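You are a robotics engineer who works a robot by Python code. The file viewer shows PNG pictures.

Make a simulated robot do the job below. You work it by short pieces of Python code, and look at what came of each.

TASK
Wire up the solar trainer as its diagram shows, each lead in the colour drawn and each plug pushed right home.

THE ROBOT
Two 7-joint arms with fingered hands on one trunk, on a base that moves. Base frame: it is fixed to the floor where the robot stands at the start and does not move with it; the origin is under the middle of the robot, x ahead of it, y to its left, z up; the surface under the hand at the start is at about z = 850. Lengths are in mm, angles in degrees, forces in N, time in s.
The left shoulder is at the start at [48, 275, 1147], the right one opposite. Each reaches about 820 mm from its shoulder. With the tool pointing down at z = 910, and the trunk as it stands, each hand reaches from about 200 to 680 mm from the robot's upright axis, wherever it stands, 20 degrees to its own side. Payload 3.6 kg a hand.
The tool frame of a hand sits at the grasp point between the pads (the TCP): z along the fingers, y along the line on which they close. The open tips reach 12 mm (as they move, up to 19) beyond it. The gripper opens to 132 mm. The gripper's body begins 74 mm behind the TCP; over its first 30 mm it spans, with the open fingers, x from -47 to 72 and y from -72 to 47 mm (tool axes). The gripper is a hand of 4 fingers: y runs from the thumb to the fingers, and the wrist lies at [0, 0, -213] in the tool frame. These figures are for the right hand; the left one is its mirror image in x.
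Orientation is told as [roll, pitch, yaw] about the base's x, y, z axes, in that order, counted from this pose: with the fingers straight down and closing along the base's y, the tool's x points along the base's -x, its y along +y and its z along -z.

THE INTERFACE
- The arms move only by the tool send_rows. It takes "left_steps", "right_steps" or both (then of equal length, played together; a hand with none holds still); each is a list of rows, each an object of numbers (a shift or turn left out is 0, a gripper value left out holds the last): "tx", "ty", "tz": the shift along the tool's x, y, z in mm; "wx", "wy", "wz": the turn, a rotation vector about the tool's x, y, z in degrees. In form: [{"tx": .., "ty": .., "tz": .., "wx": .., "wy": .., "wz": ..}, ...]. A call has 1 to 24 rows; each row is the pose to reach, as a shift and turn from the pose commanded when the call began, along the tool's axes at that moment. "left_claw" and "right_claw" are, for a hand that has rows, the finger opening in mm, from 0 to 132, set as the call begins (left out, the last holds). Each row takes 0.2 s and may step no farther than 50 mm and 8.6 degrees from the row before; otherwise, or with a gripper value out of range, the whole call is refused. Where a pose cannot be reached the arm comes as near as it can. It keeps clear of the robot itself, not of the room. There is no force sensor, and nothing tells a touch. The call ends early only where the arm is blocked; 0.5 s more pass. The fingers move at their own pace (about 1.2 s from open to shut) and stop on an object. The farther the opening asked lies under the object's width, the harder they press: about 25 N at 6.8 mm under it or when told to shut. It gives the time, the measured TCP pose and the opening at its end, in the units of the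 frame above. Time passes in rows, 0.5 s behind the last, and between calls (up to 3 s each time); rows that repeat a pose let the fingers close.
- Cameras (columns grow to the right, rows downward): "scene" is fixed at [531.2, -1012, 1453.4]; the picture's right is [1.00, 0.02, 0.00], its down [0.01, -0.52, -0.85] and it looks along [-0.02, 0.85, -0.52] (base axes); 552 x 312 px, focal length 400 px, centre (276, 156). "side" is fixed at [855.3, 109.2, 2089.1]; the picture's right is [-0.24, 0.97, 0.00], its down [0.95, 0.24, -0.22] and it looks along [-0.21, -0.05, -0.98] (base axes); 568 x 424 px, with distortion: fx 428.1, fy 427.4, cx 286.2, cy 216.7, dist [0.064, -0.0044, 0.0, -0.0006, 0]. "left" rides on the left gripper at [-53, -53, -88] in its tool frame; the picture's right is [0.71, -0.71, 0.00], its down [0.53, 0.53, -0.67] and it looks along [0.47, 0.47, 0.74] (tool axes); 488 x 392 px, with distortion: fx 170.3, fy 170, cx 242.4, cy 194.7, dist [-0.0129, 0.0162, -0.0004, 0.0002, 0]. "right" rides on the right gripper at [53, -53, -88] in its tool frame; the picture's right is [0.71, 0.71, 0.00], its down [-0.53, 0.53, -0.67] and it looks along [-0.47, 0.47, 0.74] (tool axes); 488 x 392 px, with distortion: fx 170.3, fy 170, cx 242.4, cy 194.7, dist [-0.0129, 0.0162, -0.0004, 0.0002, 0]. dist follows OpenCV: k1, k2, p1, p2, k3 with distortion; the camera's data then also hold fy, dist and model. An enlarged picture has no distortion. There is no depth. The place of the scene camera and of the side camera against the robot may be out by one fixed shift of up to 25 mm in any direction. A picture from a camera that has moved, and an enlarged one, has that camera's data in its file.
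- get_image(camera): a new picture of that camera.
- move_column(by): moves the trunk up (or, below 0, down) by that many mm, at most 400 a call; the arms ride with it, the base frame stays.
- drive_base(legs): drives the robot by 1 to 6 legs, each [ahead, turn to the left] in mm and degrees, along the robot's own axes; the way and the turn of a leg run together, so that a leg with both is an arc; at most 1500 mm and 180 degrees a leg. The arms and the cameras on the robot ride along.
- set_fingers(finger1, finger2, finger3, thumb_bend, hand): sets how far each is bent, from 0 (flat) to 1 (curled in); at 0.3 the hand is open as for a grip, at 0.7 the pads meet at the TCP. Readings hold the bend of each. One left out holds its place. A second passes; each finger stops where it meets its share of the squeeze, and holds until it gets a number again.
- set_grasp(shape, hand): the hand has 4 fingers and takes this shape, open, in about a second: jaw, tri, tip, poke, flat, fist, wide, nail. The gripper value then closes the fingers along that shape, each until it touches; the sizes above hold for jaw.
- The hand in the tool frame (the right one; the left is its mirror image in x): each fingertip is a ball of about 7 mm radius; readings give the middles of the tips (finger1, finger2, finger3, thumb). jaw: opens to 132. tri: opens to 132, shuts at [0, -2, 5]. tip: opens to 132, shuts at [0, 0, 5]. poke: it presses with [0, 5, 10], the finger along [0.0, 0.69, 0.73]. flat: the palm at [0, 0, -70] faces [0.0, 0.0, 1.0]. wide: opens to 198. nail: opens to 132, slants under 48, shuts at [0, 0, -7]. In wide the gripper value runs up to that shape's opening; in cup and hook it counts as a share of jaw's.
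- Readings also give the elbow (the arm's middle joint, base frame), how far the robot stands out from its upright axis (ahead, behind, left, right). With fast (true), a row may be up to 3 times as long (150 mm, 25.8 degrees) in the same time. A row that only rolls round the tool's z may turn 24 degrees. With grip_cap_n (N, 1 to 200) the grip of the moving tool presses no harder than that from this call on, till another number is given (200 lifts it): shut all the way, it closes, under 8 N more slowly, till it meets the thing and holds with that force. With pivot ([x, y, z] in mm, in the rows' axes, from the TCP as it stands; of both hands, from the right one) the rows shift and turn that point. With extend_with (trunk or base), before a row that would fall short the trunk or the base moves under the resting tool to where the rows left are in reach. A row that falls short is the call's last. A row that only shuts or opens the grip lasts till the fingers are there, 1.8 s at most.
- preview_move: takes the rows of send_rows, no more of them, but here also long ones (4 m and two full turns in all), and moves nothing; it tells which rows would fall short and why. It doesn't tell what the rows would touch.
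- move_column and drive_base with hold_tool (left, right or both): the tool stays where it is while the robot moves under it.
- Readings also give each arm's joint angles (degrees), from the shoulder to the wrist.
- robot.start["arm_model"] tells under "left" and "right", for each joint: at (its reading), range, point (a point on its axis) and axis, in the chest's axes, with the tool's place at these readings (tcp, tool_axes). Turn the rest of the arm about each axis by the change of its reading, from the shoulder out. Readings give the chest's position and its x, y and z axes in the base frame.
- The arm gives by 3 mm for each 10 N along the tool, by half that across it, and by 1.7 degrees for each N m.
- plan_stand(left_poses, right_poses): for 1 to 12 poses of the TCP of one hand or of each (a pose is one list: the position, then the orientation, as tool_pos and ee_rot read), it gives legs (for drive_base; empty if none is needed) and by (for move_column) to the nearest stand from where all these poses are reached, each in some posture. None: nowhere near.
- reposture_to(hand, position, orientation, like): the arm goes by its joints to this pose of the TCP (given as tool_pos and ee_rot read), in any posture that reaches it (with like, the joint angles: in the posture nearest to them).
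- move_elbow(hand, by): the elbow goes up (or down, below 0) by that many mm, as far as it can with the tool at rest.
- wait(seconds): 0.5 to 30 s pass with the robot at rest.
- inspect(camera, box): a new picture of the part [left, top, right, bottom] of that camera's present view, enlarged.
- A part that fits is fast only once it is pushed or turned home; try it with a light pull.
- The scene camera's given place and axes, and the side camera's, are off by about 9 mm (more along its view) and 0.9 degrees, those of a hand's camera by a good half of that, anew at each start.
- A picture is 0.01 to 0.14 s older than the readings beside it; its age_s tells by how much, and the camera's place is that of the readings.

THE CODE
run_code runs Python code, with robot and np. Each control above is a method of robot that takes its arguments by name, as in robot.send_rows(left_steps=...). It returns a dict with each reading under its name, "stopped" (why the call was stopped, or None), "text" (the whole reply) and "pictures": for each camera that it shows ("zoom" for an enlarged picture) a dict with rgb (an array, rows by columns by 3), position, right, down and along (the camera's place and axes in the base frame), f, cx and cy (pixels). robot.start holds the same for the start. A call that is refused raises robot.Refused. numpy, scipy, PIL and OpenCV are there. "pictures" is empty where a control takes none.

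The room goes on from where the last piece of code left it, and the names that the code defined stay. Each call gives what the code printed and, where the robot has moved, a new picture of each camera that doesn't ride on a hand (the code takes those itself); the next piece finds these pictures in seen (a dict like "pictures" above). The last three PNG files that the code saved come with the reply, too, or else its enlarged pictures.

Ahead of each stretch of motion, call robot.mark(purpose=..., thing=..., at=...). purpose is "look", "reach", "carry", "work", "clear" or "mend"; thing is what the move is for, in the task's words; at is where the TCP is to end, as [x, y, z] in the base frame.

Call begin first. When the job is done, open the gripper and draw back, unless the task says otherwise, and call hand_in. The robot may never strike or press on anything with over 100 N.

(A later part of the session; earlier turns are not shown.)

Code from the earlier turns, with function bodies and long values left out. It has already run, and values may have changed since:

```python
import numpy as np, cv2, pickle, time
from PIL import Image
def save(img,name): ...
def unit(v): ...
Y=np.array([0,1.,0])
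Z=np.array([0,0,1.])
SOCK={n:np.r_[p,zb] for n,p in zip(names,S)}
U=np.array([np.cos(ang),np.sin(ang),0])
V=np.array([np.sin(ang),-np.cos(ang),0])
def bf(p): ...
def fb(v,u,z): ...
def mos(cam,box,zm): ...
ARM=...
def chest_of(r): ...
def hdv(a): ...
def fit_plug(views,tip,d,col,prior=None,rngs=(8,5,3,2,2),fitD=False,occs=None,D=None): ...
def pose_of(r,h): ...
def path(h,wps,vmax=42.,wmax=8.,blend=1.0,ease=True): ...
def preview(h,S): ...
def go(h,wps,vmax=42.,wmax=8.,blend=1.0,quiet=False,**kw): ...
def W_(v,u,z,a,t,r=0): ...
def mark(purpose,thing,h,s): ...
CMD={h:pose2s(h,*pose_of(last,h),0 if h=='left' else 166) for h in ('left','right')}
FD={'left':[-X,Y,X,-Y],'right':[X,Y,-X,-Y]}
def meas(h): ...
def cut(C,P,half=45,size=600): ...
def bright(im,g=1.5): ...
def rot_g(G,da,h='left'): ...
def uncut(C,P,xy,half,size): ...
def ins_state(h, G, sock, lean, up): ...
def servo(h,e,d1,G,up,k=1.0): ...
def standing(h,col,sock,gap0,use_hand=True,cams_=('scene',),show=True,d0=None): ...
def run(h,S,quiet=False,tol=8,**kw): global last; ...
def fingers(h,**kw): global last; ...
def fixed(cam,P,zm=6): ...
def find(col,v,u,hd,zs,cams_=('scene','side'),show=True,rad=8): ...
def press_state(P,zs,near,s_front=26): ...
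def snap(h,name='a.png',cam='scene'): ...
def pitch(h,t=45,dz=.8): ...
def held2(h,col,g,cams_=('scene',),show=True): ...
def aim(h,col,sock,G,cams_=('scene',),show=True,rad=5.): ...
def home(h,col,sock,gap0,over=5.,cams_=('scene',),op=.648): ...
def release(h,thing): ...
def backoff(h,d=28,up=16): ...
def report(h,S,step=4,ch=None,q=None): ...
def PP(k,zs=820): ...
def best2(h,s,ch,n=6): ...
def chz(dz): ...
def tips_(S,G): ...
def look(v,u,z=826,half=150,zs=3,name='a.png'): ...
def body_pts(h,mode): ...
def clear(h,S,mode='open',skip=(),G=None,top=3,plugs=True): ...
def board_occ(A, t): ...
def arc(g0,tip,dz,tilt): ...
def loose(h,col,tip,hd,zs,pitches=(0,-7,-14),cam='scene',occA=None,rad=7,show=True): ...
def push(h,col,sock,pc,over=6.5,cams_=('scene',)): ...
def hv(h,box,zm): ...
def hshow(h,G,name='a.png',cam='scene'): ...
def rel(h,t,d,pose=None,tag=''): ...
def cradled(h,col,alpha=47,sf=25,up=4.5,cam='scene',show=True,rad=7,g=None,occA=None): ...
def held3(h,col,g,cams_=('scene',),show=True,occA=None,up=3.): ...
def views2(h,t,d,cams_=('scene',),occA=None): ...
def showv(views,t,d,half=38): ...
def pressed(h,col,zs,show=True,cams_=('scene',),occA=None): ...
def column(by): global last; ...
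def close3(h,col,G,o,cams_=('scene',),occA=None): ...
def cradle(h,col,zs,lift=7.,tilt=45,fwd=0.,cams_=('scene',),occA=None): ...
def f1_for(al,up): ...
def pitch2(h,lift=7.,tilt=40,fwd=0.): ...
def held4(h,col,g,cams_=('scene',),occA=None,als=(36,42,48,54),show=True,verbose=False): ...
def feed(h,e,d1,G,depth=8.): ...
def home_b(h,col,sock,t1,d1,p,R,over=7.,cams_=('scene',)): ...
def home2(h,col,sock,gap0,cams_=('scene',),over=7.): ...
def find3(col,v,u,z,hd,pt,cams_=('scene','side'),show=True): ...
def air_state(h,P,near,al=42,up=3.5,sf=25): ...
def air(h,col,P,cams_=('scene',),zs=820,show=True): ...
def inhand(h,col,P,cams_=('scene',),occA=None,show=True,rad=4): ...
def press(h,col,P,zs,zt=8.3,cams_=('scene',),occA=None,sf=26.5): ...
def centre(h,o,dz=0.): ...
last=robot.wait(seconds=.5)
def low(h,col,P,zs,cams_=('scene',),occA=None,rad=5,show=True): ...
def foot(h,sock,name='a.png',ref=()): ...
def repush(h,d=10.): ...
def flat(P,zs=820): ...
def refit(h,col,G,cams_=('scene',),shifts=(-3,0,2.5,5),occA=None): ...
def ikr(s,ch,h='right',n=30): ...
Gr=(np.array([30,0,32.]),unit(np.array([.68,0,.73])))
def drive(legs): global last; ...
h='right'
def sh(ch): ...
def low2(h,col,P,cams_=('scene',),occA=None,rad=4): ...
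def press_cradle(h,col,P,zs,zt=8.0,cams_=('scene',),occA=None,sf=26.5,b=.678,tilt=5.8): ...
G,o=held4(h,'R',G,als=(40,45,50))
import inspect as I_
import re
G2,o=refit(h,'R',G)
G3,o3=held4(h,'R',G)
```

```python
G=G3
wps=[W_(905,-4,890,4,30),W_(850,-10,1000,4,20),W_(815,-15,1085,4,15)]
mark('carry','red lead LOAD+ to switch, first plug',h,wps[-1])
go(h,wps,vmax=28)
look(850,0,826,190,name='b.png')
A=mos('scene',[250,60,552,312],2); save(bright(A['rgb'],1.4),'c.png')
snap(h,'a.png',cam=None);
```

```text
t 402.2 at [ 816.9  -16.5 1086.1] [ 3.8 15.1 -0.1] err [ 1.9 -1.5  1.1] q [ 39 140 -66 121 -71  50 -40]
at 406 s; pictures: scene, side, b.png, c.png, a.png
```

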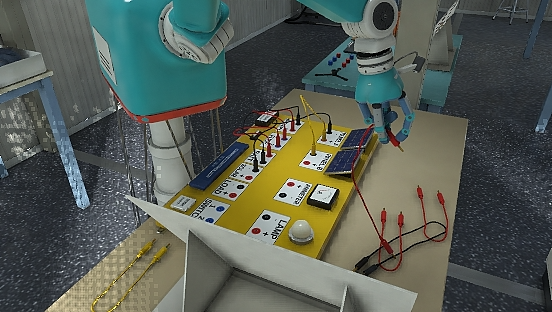

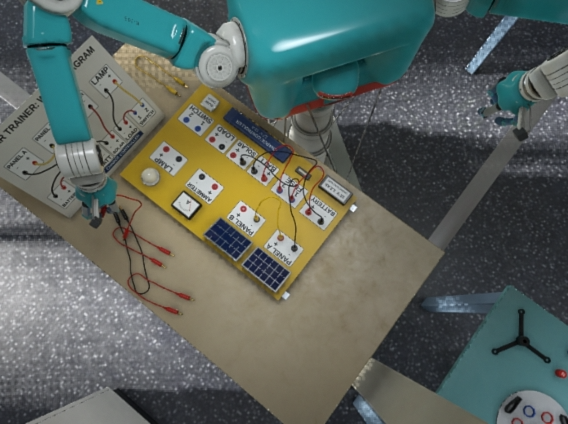

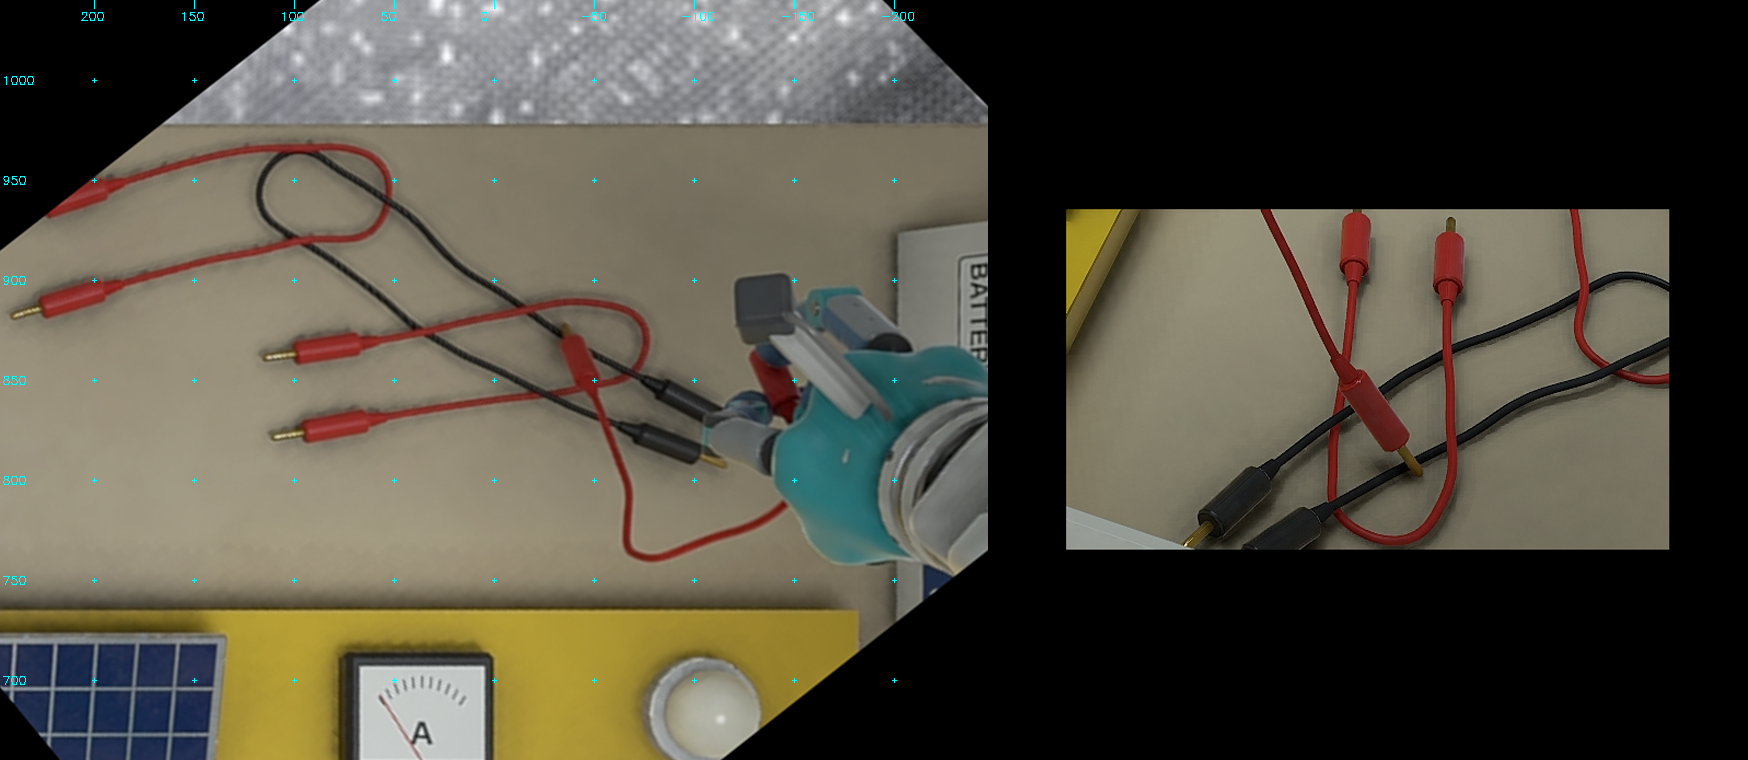

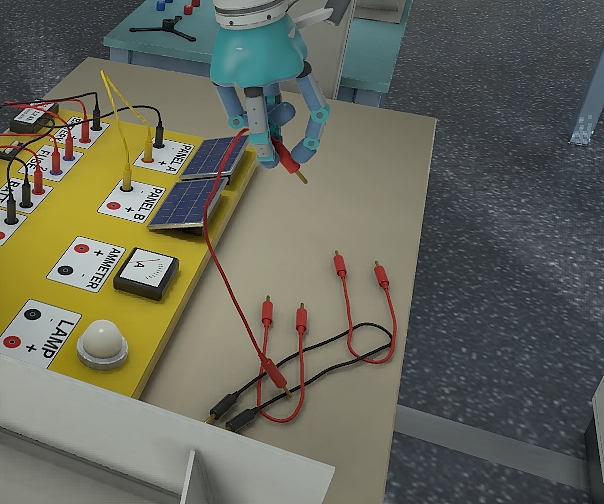

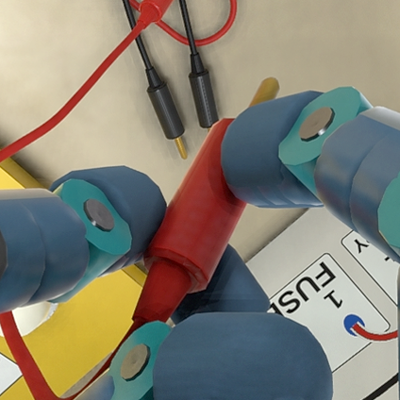

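```python
mark('carry','red lead LOAD+ to switch, first plug',h,CMD[h]+[0,0,110,0,0,0])
column(110)
A=mos('scene',[250,0,552,312],2); save(bright(A['rgb'],1.4),'c.png')
B=mos('side',[40,80,300,330],3); save(bright(B['rgb'],1.3),'b.png')
print(bf(CMD[h][:3]),CMD[h][3:],bf(meas(h)[:3]),last[h+'_joint angles'])
```

```text
column None [-610.0, 65.0] [ 166.67  132.31 1332.1 ] [0.8453, 0.5343, -0.0017]
left [  0.6  -0.4 108.    0.    0.    0. ]
right [ -1.8   0.7 110.8   0.1  -0.1   0.1]
[ 813.06  -15.09 1195.8 ] [ 4.13 14.9   0.1 ] [ 814.97  -16.61 1196.89] [28.7, 142.2, -60.8, 120.2, -65.3, 44.9, -42.5]
at 408 s; pictures: scene, side, c.png, b.png
```

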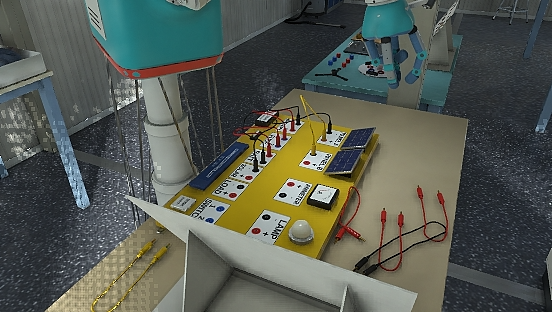

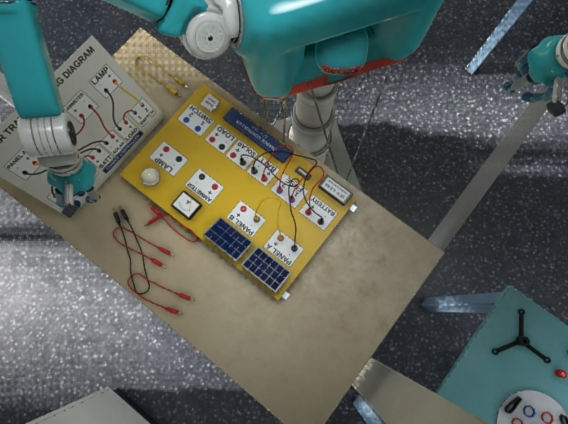

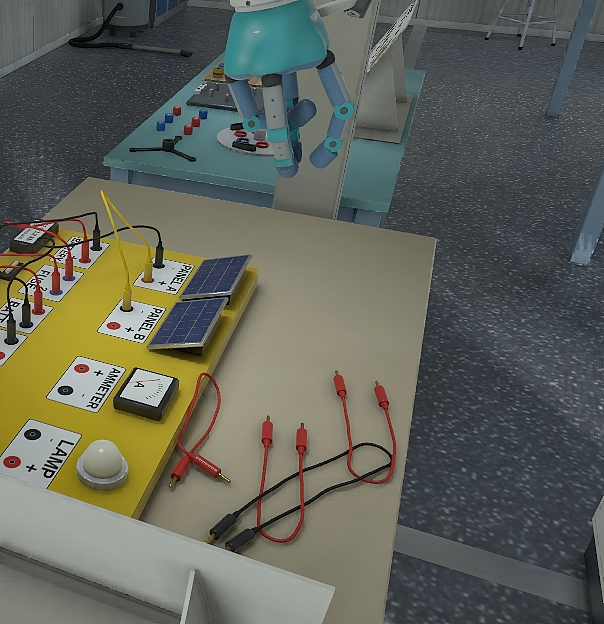

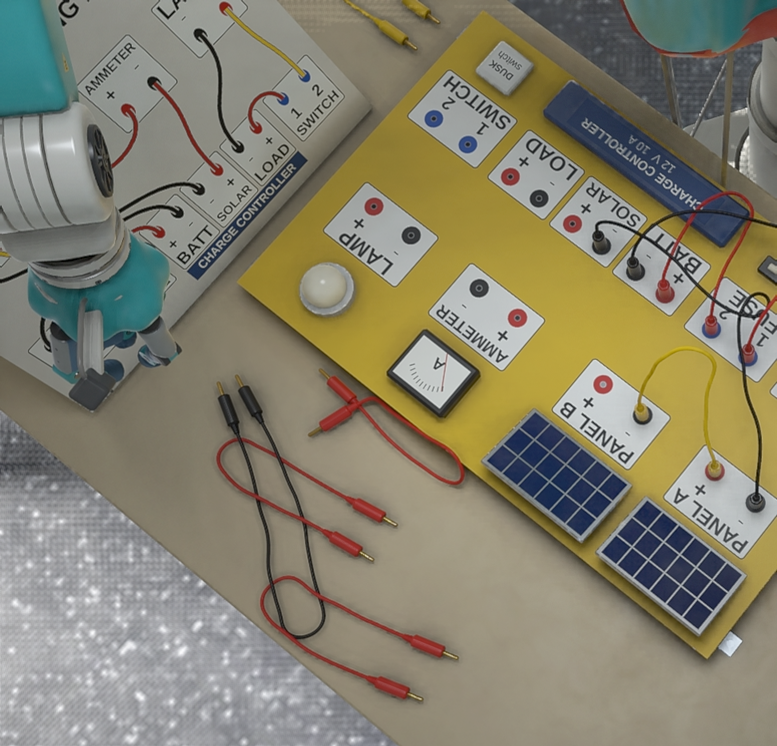

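```python
print(last[h+'_bend'],last[h+'_fingertips'])
print(last['text'])
look(800,10,826,130,zs=4,name='a.png')
A=fixed('scene',fb(775,-10,826),6); save(bright(A['rgb'],1.6),'b.png')
```

```text
[0.6, 0.68, 1.0, 0.68] [[23.4, -0.1, 5.2], [-0.8, 9.8, 5.7], [17.3, 0.1, -38.8], [-0.2, -10.3, 6.5]]
clock: 408.0
left_tool_pos: [330.0, 447.0, 1307.8]
left_ee_rot: [0.2, 14.2, 54.4]
left_opening: 26.3
left_shape: fingers
left_bend: [0.51, 0.64, 1.0, 0.64]
left_fingertips: [[-37.9, -0.2, 4.7], [-0.3, 16.8, 5.4], [-17.0, -0.2, -39.1], [-0.5, -16.1, 5.1]]
left_joint angles: [73.4, 68.8, -35.1, 116.4, -55.8, 115.1, 7.2]
left_elbow: [138.8, 615.7, 1382.9]
right_tool_pos: [735.6, -347.9, 1202.2]
right_ee_rot: [0.0, 15.0, 159.8]
right_opening: 10.1
right_shape: fingers
right_bend: [0.6, 0.68, 1.0, 0.68]
right_fingertips: [[23.4, -0.1, 5.2], [-0.8, 9.8, 5.7], [17.3, 0.1, -38.8], [-0.2, -10.3, 6.5]]
right_joint angles: [28.7, 142.2, -60.8, 120.2, -65.3, 44.9, -42.5]
right_elbow: [443.4, -384.9, 1554.1]
trunk travel left (down, up): [-610.0, 65.0]
robot x, y, heading: [203.7, 53.1, 32.2]
stands out: [437.0, 254.0, 586.0, 665.0]
chest position: [206.2, 52.6, 1332.1]
chest axes: [[0.8453, 0.5343, -0.0017], [-0.5343, 0.8453, 0.0001], [0.0015, 0.0008, 1.0]]
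at 408 s; pictures: a.png, b.png
```

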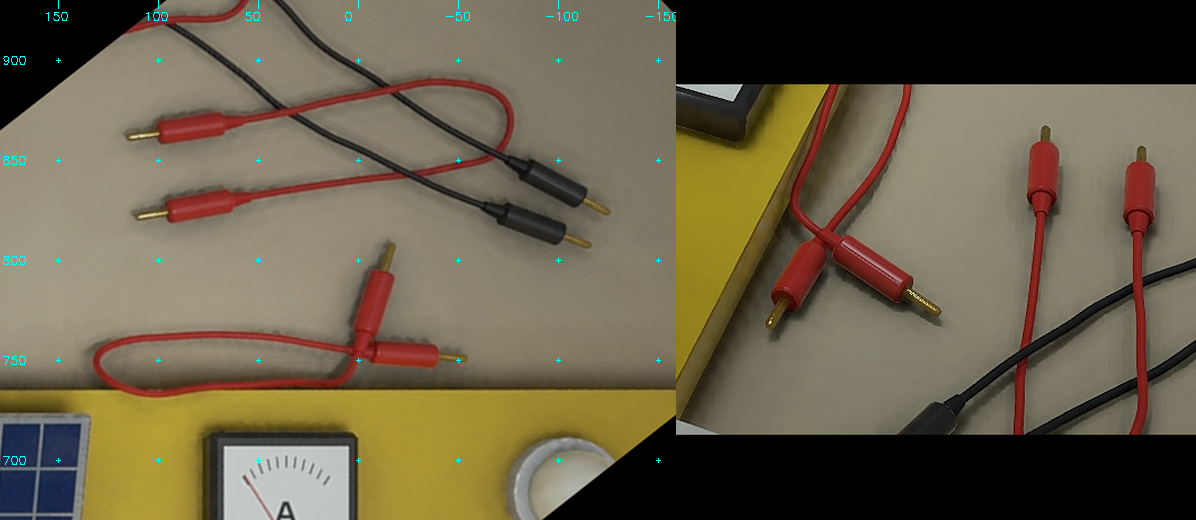

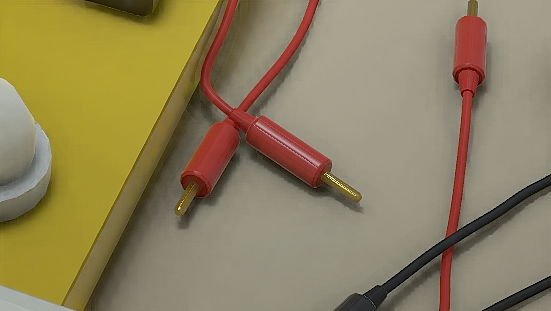

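```python
import linecache
ks=sorted([k_ for k_ in linecache.cache if re.match(r'code\d+',k_)],key=lambda a:int(a[4:]))
print(len(ks))
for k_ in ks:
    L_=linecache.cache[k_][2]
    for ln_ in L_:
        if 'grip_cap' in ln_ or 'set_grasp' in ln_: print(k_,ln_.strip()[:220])
PA=find3('R',808,-17,822,-15,-10); ia=np.array(Image.open('b.png'))
PB=find3('R',751,-55,826,-93,0); ib=np.array(Image.open('b.png'))
save(np.vstack([ia,ib]),'b.png')
```

```text
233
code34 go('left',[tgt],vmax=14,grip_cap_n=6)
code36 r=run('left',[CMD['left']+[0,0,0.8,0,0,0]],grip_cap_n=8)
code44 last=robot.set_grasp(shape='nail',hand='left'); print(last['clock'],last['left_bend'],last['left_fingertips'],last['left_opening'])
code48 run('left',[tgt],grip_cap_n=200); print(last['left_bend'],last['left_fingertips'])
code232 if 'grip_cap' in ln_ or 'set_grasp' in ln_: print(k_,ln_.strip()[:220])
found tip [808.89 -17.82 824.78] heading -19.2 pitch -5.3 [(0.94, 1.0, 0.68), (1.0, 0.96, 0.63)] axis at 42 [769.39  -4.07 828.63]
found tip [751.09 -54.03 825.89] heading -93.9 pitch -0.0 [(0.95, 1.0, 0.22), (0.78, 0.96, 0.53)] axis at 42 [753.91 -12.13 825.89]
at 408 s; pictures: b.png
```

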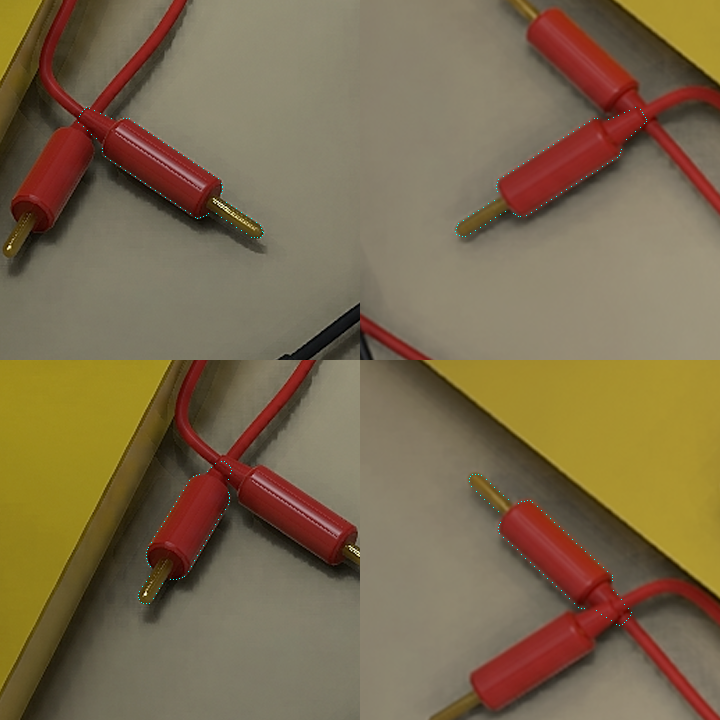

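```python
print(bf(SOCK['SW1']),bf(seen['scene']['position']))
P=PA; g=press_state(P,820,0,24.5); hov=g+[0,0,16,0,0,0]
wps=[hov+np.r_[V*12+Z*70,4,3,0],hov]
S=path(h,[CMD[h]]+wps); o_=report(h,S,3); print(preview(h,S))
print(clear(h,[g+[0,0,0,0,0,0]],'open'),clear(h,[g+[0,0,12,0,33,0]],'cradle'),clear(h,[g+[0,0,6,0,16,0]],'cradle'))
for ln in (-20,-5,10):
    hs=ins_state(h,Gr,'SW1',ln,8); r_=ikr(hs,chest_of(last)); print(ln,r_[0].round(),round(r_[1],1),round(r_[2]),clear(h,[hs-[0,0,16,0,0,0]],'grip',G=None))
```

```text
[480.04 -83.8  849.96] [ 898.56 -706.33 1453.4 ]
rows 10 max err 0.0 min margin 8
[ 811  -14 1176] [ 3. 14.] [ 31 139 -64 122 -71  44 -37] 0.0 elbow [ 572 -177 1543] wrist [ 757  -17 1387]
[ 798  -10 1056] [-5. 11.] [ 22 123 -67 122 -94  38  -9] 0.0 elbow [ 639 -164 1483] wrist [ 755   -6 1270]
[785  -5 936] [-14.   8.] [  17  104  -69  112 -111   37   11] 0.0 elbow [ 685 -154 1386] wrist [ 754    2 1152]
[771  -5 845] [-19.   5.] [  14   89  -71   99 -114   35   15] 0.0 elbow [ 695 -143 1306] wrist [ 753    2 1062]
[771  -5 845] [-19.   5.] [  14   89  -71   99 -114   35   15] 0.0 elbow [ 695 -143 1306] wrist [ 753    2 1062]
every row is in reach
[(1.7, 'table', 0, 'c5'), (8.2, 'board', 0, 'c6'), (16.7, 'amm', 0, 'c6')] [(-8.0, 'amm', 0, 'c6'), (-3.7, 'board', 0, 'c6'), (13.6, 'table', 0, 'c5')] [(2.7, 'board', 0, 'c6'), (3.1, 'amm', 0, 'c6'), (7.7, 'table', 0, 'c5')]
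-20 [ -0.  96. -88. 117. -26.  24. -74.] 0.0 27 [(10.2, 'board', 0, 'c1'), (40.2, 'table', 0, 'c1'), (52.3, 'lamp', 0, 'cam')]
-5 [  6.  95. -89. 118. -54.  29. -55.] 0.0 26 [(10.2, 'board', 0, 'c1'), (40.2, 'table', 0, 'c1'), (61.8, 'dusk', 0, 'c5')]
10 [ 11.  93. -88. 120. -73.  38. -44.] 0.0 24 [(10.2, 'board', 0, 'c1'), (40.2, 'table', 0, 'c1'), (64.0, 'dusk', 0, 'c11')]
at 408 s; pictures: scene, side
```

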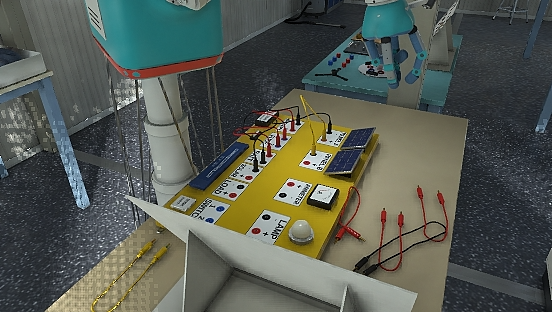

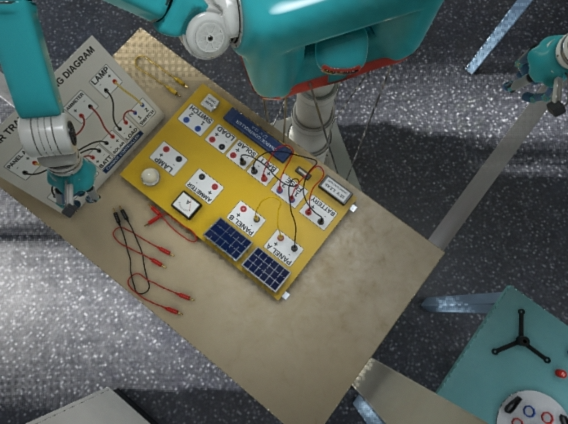

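```python
def pitch_rows(s0,lift,tilt,fwd):
    D=np.r_[Z*lift+hdv(s0[3])*fwd,0,tilt-s0[4],0]
    kz=[.3,.58,.78,.9,.97,1.]; kt=[.12,.30,.5,.7,.88,1.]
    return [s0+np.r_[D[:3]*a,D[3:]*b] for a,b in zip(kz,kt)]
g8=g+[0,0,-.7,0,.8,0]
for lift,fwd in ((12,20),(16,14),(20,8),(20,14),(24,6)):
    print(lift,fwd,clear(h,pitch_rows(g8,lift,38,fwd),'cradle',skip=('table',),top=2))
mark('mend','red lead for LOAD + to SWITCH 1',h,hov)
fingers(h,finger1=.512,finger2=.645,thumb_bend=.645)
go(h,wps); print(last['right_fingertips'],last['right_bend'])
P=low2(h,'R',PA)
```

```text
12 20 [(1.0, 'amm', 5, 'c6'), (3.0, 'board', 5, 'c6')]
16 14 [(0.6, 'amm', 5, 'c6'), (2.1, 'board', 5, 'c6')]
20 8 [(-0.3, 'amm', 5, 'c6'), (3.7, 'board', 5, 'c6')]
20 14 [(2.9, 'amm', 5, 'c6'), (5.4, 'board', 5, 'c6')]
24 6 [(0.8, 'amm', 5, 'c6'), (7.6, 'board', 5, 'c6')]
t 408.9 f1 r 38.2 z 5.8 | f2 15.8 z 6.2 | th -16.7 z 6.3 [0.51, 0.64, 1.0, 0.65]
t 411.5 at [774.2  -6.9 844.5] [-19.3   5.2  -0.1] err [ 3.6 -2.4 -0.2] q [   6   88  -60   99 -114   38   12]
[[38.2, -0.2, 5.8], [-0.3, 15.8, 6.2], [17.3, 0.1, -38.8], [-0.3, -16.7, 6.3]] [0.51, 0.64, 1.0, 0.65]
low [(0.88, 0.65, 0.34)] moved [ 0.9  0.1 -0.1] t 411.5 al 10.1 side 0.2 sf 22.8 up -15.8 y -1.2 sep 32.5 r1 38.2
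   pin y at finger 1: -1.6
at 412 s; pictures: scene, side, a.png
```

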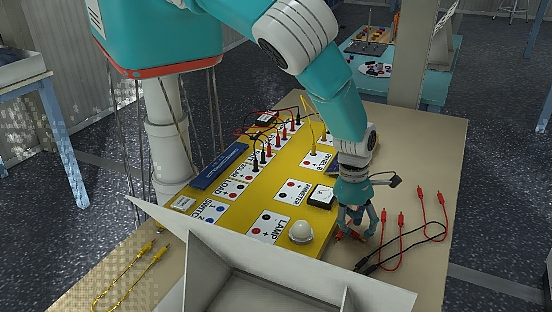

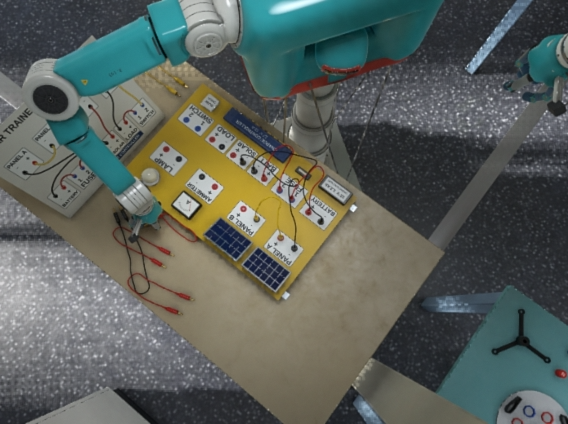

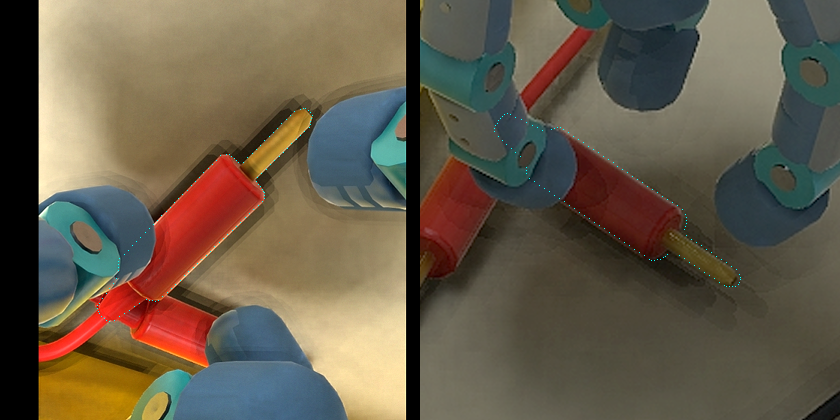

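```python
G,o=press_cradle(h,'R',P,820,sf=25.)
print(last['right_fingertips'],last['right_bend'])
```

```text
t 412.6 at [771.9  -1.4 828.9] [-19.3   5.8  -0.1] err [4.4 0.3 0.8] q [   8   85  -63   97 -117   38   15]
t 414.1 f1 r 38.3 z 4.6 | f2 12.0 z 5.2 | th -12.4 z 4.5 [0.51, 0.67, 1.0, 0.67]
pressed(7) [(0.47, 0.54, 0.64), (0.41, 0.75, 0.13)] t 414.1 al 13.9 side 2.2 sf 22.3 up -1.1 y 0.5 sep 24.4 r1 38.3
[[38.3, -0.5, 4.6], [0.6, 12.0, 5.2], [17.3, 0.1, -38.8], [0.4, -12.4, 4.5]] [0.51, 0.67, 1.0, 0.67]
at 414 s; pictures: scene, side, a.png
```

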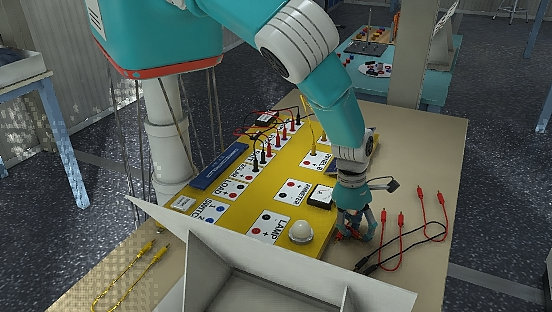

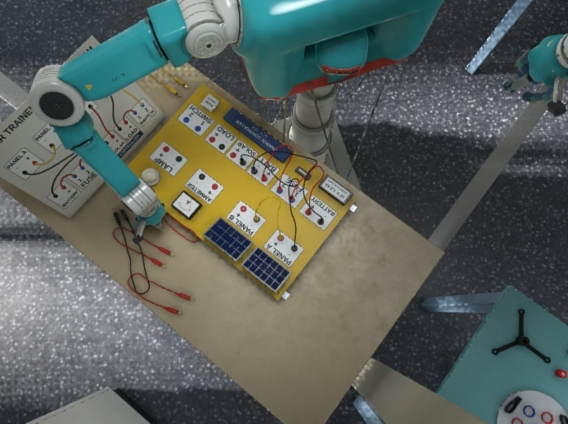

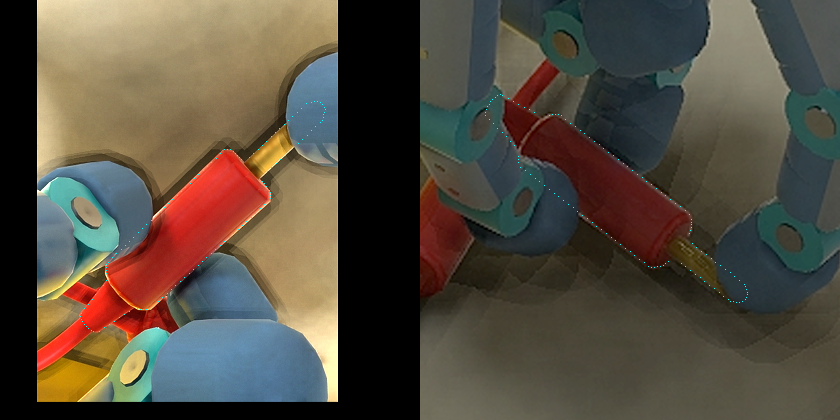

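```python
p,R=pose_of(last,h); Pn=(p+R@G[0],R@G[1]); print(bf(Pn[0]),bf(Pn[1]))
fingers(h,finger2=.648,thumb_bend=.648)
s=CMD[h].copy(); s[:3]+=Z*7.5-hdv(s[3])*3.5
run(h,[CMD[h]*.5+s*.5+[0,0,1.5,0,0,0],s])
dn_=unit(np.r_[Pn[1][:2],0]); Pn=(np.r_[Pn[0][:2],824.8],dn_*np.cos(.09)-Z*np.sin(.09))
P=low2(h,'R',Pn); print(bf(P[0]),np.degrees(np.arctan2(P[1]@U,P[1]@V)))
P2=find3('R',*bf(P[0]),-18,-5,cams_=('scene','side'))
```

```text
[807.4  -16.27 823.31] [ 0.92 -0.36 -0.14]
t 415.0 f1 r 38.3 z 4.6 | f2 17.2 z 4.3 | th -16.7 z 5.0 [0.51, 0.64, 1.0, 0.63]
t 416.0 at [769.1  -1.1 836.6] [-19.3   5.9  -0.2] err [ 4.9 -0.6  1. ] q [   8   86  -62   99 -118   38   16]
low [(0.45, 0.83, 0.76)] moved [0.5 1.2 0.1] t 416.0 al 10.7 side 1.2 sf 26.1 up -9.1 y -0.8 sep 33.9 r1 38.3
   pin y at finger 1: 0.2
[807.91 -15.08 824.89] -20.51421750796971
found tip [806.55 -12.4  821.66] heading -21.5 pitch -3.3 [(0.94, 0.88, 0.35), (0.5, 0.0, 0.05)] axis at 42 [767.53   2.93 824.05]
at 416 s; pictures: scene, side, a.png, b.png
```

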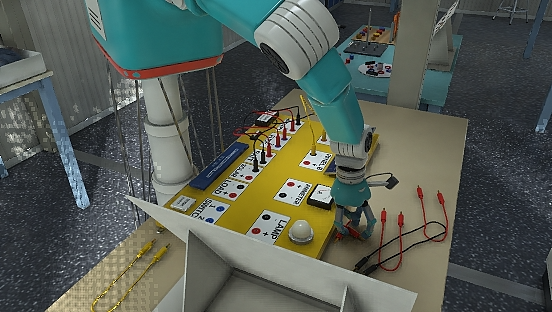

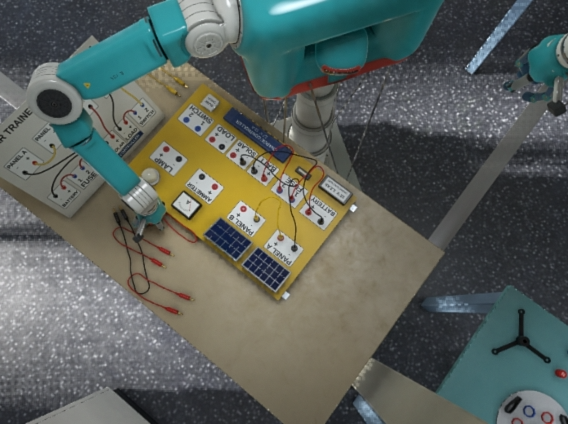

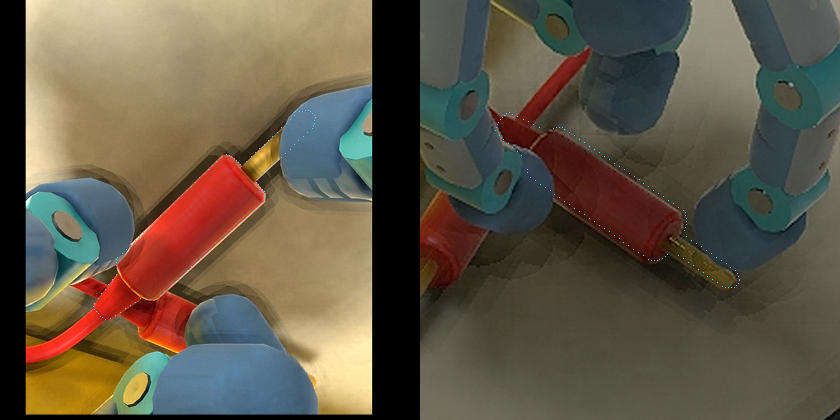

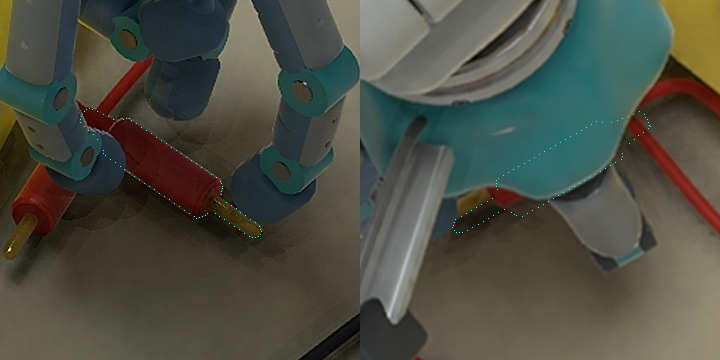

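```python
G,o=press_cradle(h,'R',P,820,zt=7.5,sf=26.5)
print(last['right_fingertips'],last['right_bend'])
```

```text
t 416.9 at [767.3  -1.5 827.4] [-20.3   6.   -0.2] err [ 4.1 -2.   0.7] q [   7   85  -62   98 -118   38   17]
t 418.2 f1 r 38.3 z 4.6 | f2 12.0 z 4.7 | th -11.9 z 5.1 [0.51, 0.67, 1.0, 0.66]
pressed(14) [(0.31, 0.65, 0.46), (0.09, 0.66, 0.4)] t 418.2 al 20.4 side -0.4 sf 25.4 up 4.7 y -0.3 sep 23.9 r1 38.3
[[38.3, -0.5, 4.6], [-0.7, 12.0, 4.7], [17.3, 0.1, -38.8], [0.7, -11.9, 5.1]] [0.51, 0.67, 1.0, 0.66]
at 418 s; pictures: scene, side, a.png
```

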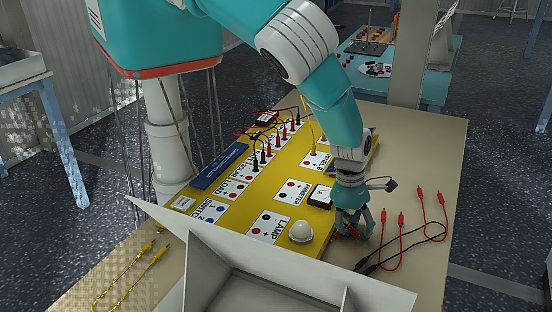

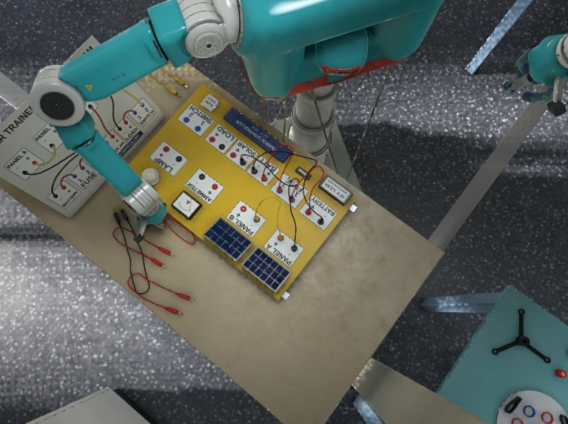

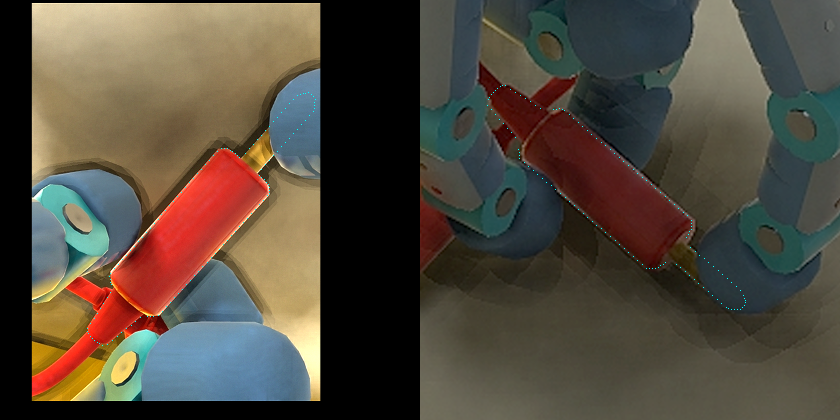

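```python
def pitch3(h,lift,tilt,fwd=0.,right=0.,go_=True):
    s0=CMD[h].copy(); D=np.r_[Z*lift+hdv(s0[3])*fwd+hdv(s0[3]-90)*right,0,tilt-s0[4],0]
    kz=[.25,.52,.74,.88,.97,1.]; kt=[.12,.30,.5,.7,.88,1.]
    S=[s0+np.r_[D[:3]*a,D[3:]*b] for a,b in zip(kz,kt)]
    er=meas(h)-CMD[h]; print(clear(h,[s+er for s in S],'cradle',skip=('table',),top=2))
    pv=preview(h,S); assert 'every row' in pv, pv
    if go_: run(h,S)
for a in ((16,36,18,4),(18,37,18,4),(14,36,22,4)): pitch3(h,*a,go_=False)
pitch3(h,16,37,21,4)
G,o=held4(h,'R',rot_g(G,16,h),als=(28,34,40),verbose=True)
```

```text
[(1.0, 'amm', 5, 'c6'), (2.1, 'board', 5, 'c6')]
[(1.0, 'amm', 5, 'c6'), (3.0, 'board', 5, 'c6')]
[(2.0, 'amm', 5, 'c6'), (3.3, 'board', 5, 'c6')]
[(1.9, 'amm', 5, 'c6'), (3.1, 'board', 5, 'c6')]
t 420.0 at [785.4 -11.5 843.4] [-20.5  37.3  -0.1] err [ 3.9 -0.8  0.7] q [  12   79  -73  107 -164   68   57]
  28 0.67 [(0.17, 0.2, 0.02), (0.0, 0.07, 0.0)] t 420.0 al 32.1 side -8.5 sf 14.2 up 2.7 y 0.4 sep 23.9 r1 37.7
  34 0.82 [(0.21, 0.23, 0.02), (0.03, 0.09, 0.0)] t 420.0 al 37.8 side -5.7 sf 14.7 up 3.0 y 0.2 sep 23.9 r1 37.7
  40 0.84 [(0.29, 0.2, 0.04), (0.06, 0.09, 0.0)] t 420.0 al 42.8 side -4.2 sf 15.4 up 3.2 y 0.0 sep 23.9 r1 37.7
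grip [(0.29, 0.2, 0.04), (0.06, 0.09, 0.0)] t 420.0 al 42.8 side -4.2 sf 15.4 up 3.2 y 0.0 sep 23.9 r1 37.7
at 420 s; pictures: scene, side, a.png
```

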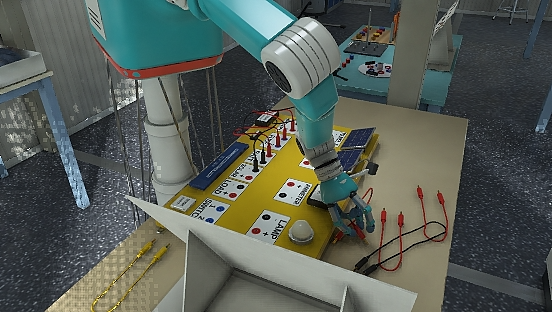

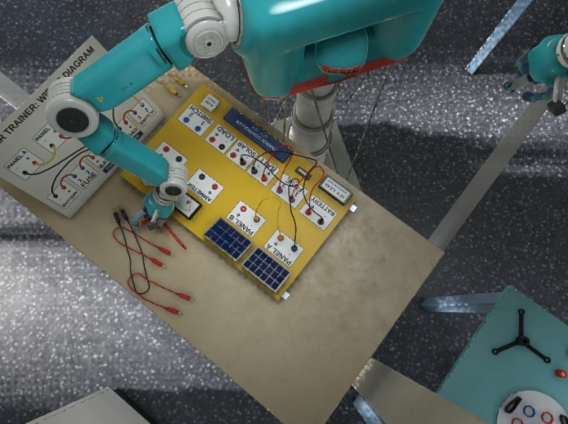

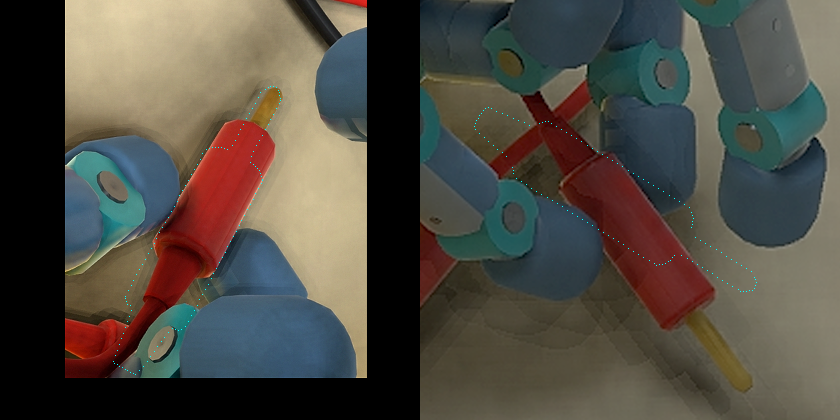

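```python
def gof(al,sf,up,side=0.,h='right'):
    a=np.radians(al); d=FD[h][0]*np.cos(a)+Z*np.sin(a); n=FD[h][0]*np.sin(a)-Z*np.cos(a); d=unit(d+Y*np.tan(np.radians(side)))
    return np.array([0,0,4.9])+n*up+d*(16+sf),d
def held5(h,col,als=(40,48,56,64),sfs=(22,27,32),sides=(0,),up=3.5,cams_=('scene',),occA=None,verbose=False):
    p,R=pose_of(last,h); tips=np.array(last[h+'_fingertips']); cw=p+R@((tips[1]+tips[3])/2)
    g0=gof(np.mean(als),26,up,0,h); views,occs=views2(h,p+R@g0[0],R@g0[1],cams_,occA); out=[]
    for al in als:
        for sf in sfs:
          for sd in sides:
            g0=gof(al,sf,up,sd,h); t,d=p+R@g0[0],R@g0[1]
            t1,d1,q=fit_plug(views,t,d,col,prior=lambda t_,d_:np.r_[((cw-t_)-d_*((cw-t_)@d_))@R[:,1]/1.,(d_-d)/.3],occs=occs,rngs=(8,6,4,3,2))
            out.append((sum(a[0]*1.2+a[1]*2+max(a[2],0)*.7 for a in q),t1,d1,q))
    out.sort(key=lambda a:-a[0])
    if verbose:
        for a in out[1:3]: rel(h,a[1],a[2],tag='   %.2f'%a[0])
    _,t1,d1,q=out[0]; G,o=rel(h,t1,d1,tag='held5 %s'%q); showv(views,t1,d1); return G,o
G,o=held5(h,'R',als=(50,57,64),sfs=(24,28),sides=(0,8),verbose=True)
p,R=pose_of(last,h); print(bf(p+R@G[0]),bf(R@G[1]),last['right_fingertips'])
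```

```text
5.82 t 420.0 al 62.6 side 7.2 sf 25.1 up 2.6 y 0.2 sep 23.9 r1 37.7
   5.82 t 420.0 al 62.6 side 7.2 sf 25.1 up 2.6 y 0.2 sep 23.9 r1 37.7
held5 [(0.62, 0.74, 0.59), (1.0, 0.81, 0.52)] t 420.0 al 62.6 side 7.2 sf 25.1 up 2.6 y 0.2 sep 23.9 r1 37.7
[818.74 -29.73 828.86] [ 0.8  -0.43 -0.42] [[37.7, 0.3, 6.0], [-0.7, 12.0, 4.7], [17.3, 0.1, -38.8], [0.7, -11.9, 5.1]]
at 420 s; pictures: a.png
```

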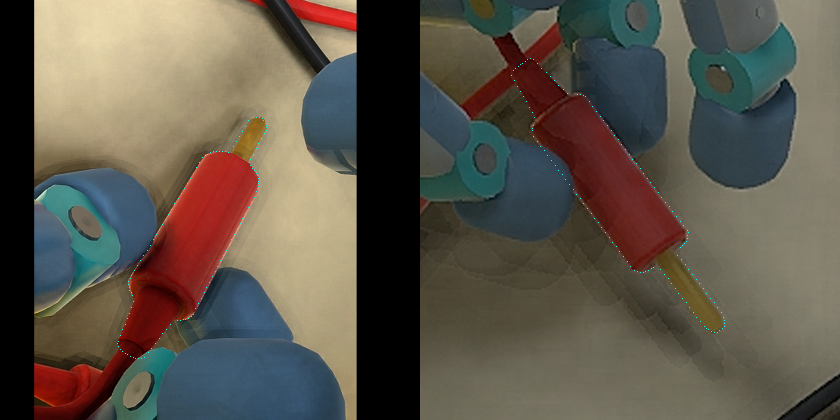

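```python
Gp=gof(58,25,4,3)
hs=ins_state(h,Gp,'SW1',-5,8); print(bf(hs[:3]),hs[3:])
wA=[W_(800,-22,930,-26,36),W_(803,-24,1125,-30,34),W_(772,-4,1186,-30,30),W_(665,92,1182,-30,25),W_(630,98,1140,-30,15),W_(562,14,1106,-24,-5)]
wB=[W_(503,-60,1025,-12,-24),hs+[0,0,26,0,0,0]]
SA=path(h,[CMD[h]]+wA,vmax=42); oA=report(h,SA,2); print(preview(h,SA))
SB=path(h,[SA[-1]]+wB+[hs]); oB=report(h,SB,2,q=oA[-1][0]); print(preview(h,SA[1::2]+SB))
print(ARM[h]['lim']); print(clear(h,SA[1:]+SB,'grip',G=Gp))
```

```text
[475.74 -83.4  898.45] [ -5. -32.   3.]
rows 17 max err 166.8 min margin 0
[786 -13 862] [-22.  37.] [  14   82  -74  111 -161   68   57] 0.0 elbow [ 693 -134 1271] wrist [ 664   35 1037]
[799 -21 942] [-26.  36.] [  17   96  -71  121 -150   68   55] 0.0 elbow [ 694 -146 1345] wrist [ 684   35 1119]
[ 801  -23 1023] [-28.  35.] [  19  109  -65  130 -138   67   51] 0.0 elbow [ 676 -156 1418] wrist [ 691   36 1202]
[ 801  -23 1104] [-29.  34.] [  23  123  -60  135 -122   64   43] 0.0 elbow [ 639 -162 1487] wrist [ 694   38 1285]
[ 771   -1 1174] [-30.  30.] [  31  133  -53  139 -103   67   34] 0.0 elbow [ 598 -172 1525] wrist [ 675   54 1362]
[ 711   51 1184] [-30.  27.] [  3 146 -21 144 -87  56  44] 0.2 elbow [ 577  -94 1587] wrist [ 625  101 1378]
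[ 647   91 1160] [-30.  19.] [-66 113  69 144 -92  89  56] 35.2 elbow [ 672 -135 1449] wrist [ 583  132 1381]
[ 594   53 1122] [-27.   4.] [-66  99  56 144 -85  78  38] 39.6 elbow [ 648 -198 1417] wrist [ 619   79 1339]
[ 562   14 1106] [-24.  -5.] [-66  82  51 144 -82  79  19] 52.3 elbow [ 594 -266 1372] wrist [ 636   15 1316]
[ 562   14 1106] [-24.  -5.] [-66  82  51 144 -82  79  19] 52.3 elbow [ 594 -266 1372] wrist [ 636   15 1316]
right hand would fall short: row 12, 13, 14, 15, 16, 17 (row 12: joint 2, 4 at its end (1 is at the shoulder); short by 21.0 mm and 1.0 degrees; the last pose is in reach with the trunk moved by -200.0 mm; with extend_with the robot looks for a place from which the rows are in reach)
rows 8 max err 50.6 min margin 0
[ 553    3 1094] [-22.  -8.] [-66  77  47 144 -83  79  12] 50.6 elbow [ 574 -281 1357] wrist [ 636   -4 1299]
[ 518  -41 1044] [-15. -19.] [-66  57  36 144 -92  84  -9] 25.0 elbow [ 487 -319 1299] wrist [ 612  -65 1239]
[491 -70 981] [ -9. -27.] [ -62   43   25  139 -103   90  -25] 0.0 elbow [ 423 -317 1243] wrist [ 590  -90 1175]
[477 -82 913] [ -5. -32.] [ -58   39   14  127 -109   87  -37] 0.0 elbow [ 417 -305 1212] wrist [ 590 -102 1099]
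[476 -83 898] [ -5. -32.] [ -57   40   11  124 -110   85  -39] 0.0 elbow [ 421 -303 1208] wrist [ 590 -103 1083]
right hand would fall short: row 6, 7, 8, 9, 10, 11, 12, 13, 14, 15, 16 (row 6: joint 2, 4 at its end (1 is at the shoulder); short by 21.0 mm and 1.0 degrees; another posture of the arm reaches the last pose; with extend_with the robot looks for a place from which the rows are in reach)
[[ -66.  170.]
 [ -23.  147.]
 [-147.  147.]
 [   2.  144.]
 [-164.  164.]
 [-115.  115.]
 [-172.  172.]]
[(8.0, 'board', 23, 'pin'), (38.0, 'table', 23, 'pin'), (51.5, 'amm', 0, 'c6')]
at 420 s; pictures: scene, side
```

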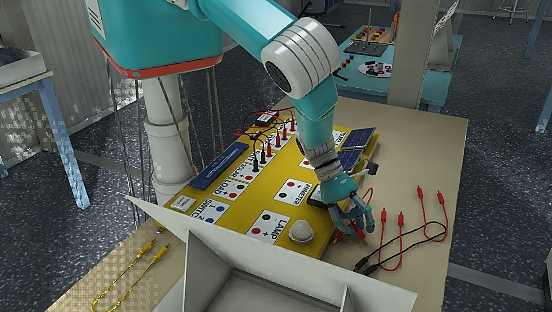

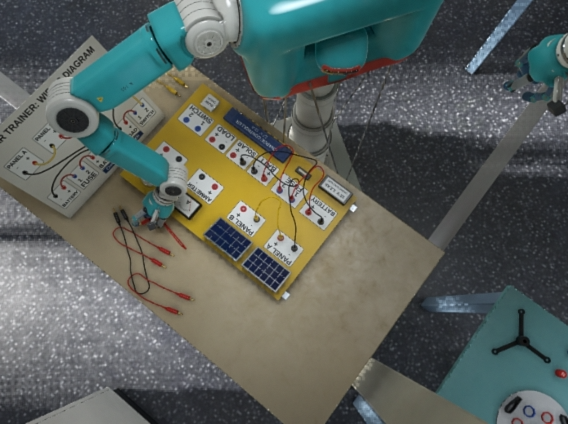

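```python
wA=[W_(800,-22,925,-22,28),W_(803,-22,1100,-24,10),W_(778,-4,1168,-26,-2),W_(680,88,1160,-26,-15),W_(642,98,1108,-24,-25),W_(572,18,1062,-17,-35)]
wB=[W_(508,-58,995,-9,-36),hs+[0,0,26,0,0,0]]
SA=path(h,[CMD[h]]+wA,vmax=42); oA=report(h,SA,2); print(preview(h,SA))
SB=path(h,[SA[-1]]+wB+[hs]); oB=report(h,SB,2,q=oA[-1][0]); print(preview(h,SA[1::2]+SB))
SAll=path(h,[CMD[h]]+wA+wB+[hs],vmax=44); o_=report(h,SAll,0); print(preview(h,SAll))
```

```text
rows 16 max err 0.0 min margin 4
[786 -13 863] [-21.  35.] [  13   83  -73  111 -160   65   56] 0.0 elbow [ 693 -137 1277] wrist [ 670   31 1042]
[799 -21 944] [-22.  26.] [  15  101  -69  119 -141   53   45] 0.0 elbow [ 687 -154 1375] wrist [ 711   15 1141]
[ 802  -22 1028] [-23.  17.] [  18  118  -65  122 -112   43   24] 0.0 elbow [ 657 -160 1459] wrist [ 742    4 1236]
[ 796  -17 1111] [-24.   8.] [ 25 130 -63 119 -75  46  -5] 0.0 elbow [ 616 -166 1512] wrist [ 770   -5 1327]
[ 753   20 1164] [-26.  -5.] [ 35 132 -61 119 -56  60 -13] 0.0 elbow [ 600 -179 1517] wrist [ 770   11 1382]
[ 690   76 1156] [-26. -14.] [ 38 127 -58 126 -53  61  -4] 0.0 elbow [ 619 -176 1499] wrist [ 739   52 1368]
[ 632   82 1103] [-23. -26.] [ 35 122 -67 130 -49  52 -12] 0.0 elbow [ 640 -170 1476] wrist [ 720   44 1299]
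[ 582   30 1069] [-18. -34.] [ 30 123 -79 133 -43  46 -32] 0.0 elbow [ 635 -174 1480] wrist [ 697   -8 1251]
[ 572   18 1062] [-17. -35.] [ 29 123 -81 133 -42  45 -36] 0.0 elbow [ 636 -174 1479] wrist [ 692  -19 1241]
every row is in reach
rows 7 max err 0.0 min margin 9
[ 562    6 1051] [-16. -35.] [ 27 123 -83 134 -44  42 -38] 0.0 elbow [ 638 -173 1476] wrist [ 683  -28 1230]
[ 521  -42 1007] [-11. -36.] [ 18 118 -89 135 -51  32 -46] 0.0 elbow [ 652 -170 1454] wrist [ 646  -66 1184]
[487 -74 946] [ -6. -33.] [  9 107 -92 133 -69  19 -41] 0.0 elbow [ 671 -172 1399] wrist [ 606  -94 1128]
[476 -83 898] [ -5. -32.] [  5  98 -91 127 -82  15 -31] 0.0 elbow [ 677 -175 1350] wrist [ 590 -103 1083]
[476 -83 898] [ -5. -32.] [  5  98 -91 127 -82  15 -31] 0.0 elbow [ 677 -175 1350] wrist [ 590 -103 1083]
every row is in reach
rows 21 max err 0.0 min margin 4
every row is in reach
at 420 s; pictures: scene, side
```

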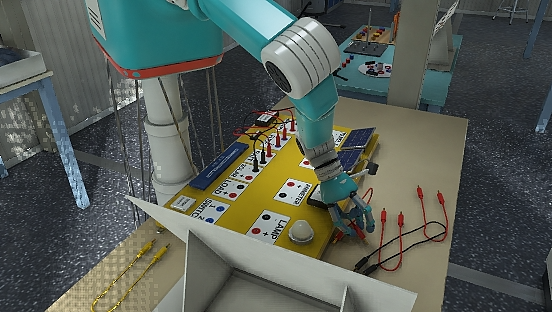

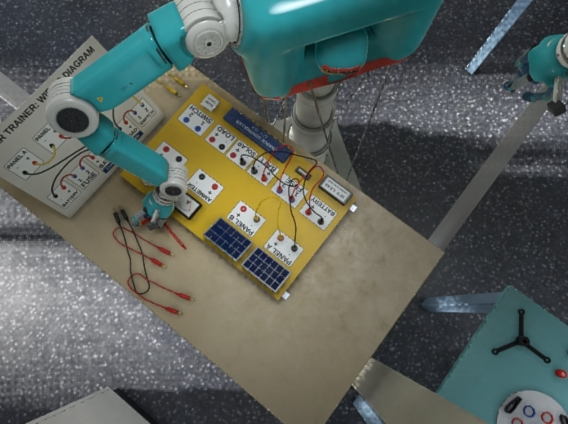

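```python
fingers(h,finger1=.635)
G,o=held5(h,'R',als=(58,64),sfs=(25,),sides=(7,))
```

```text
t 421.1 f1 r 19.2 z 4.5 | f2 12.0 z 4.7 | th -11.9 z 5.1 [0.63, 0.67, 1.0, 0.67]
held5 [(0.46, 0.53, 0.57), (0.95, 0.55, 0.52)] t 421.1 al 62.7 side 7.3 sf 25.0 up 2.7 y 0.1 sep 23.9 r1 19.2
at 421 s; pictures: scene, side, a.png
```

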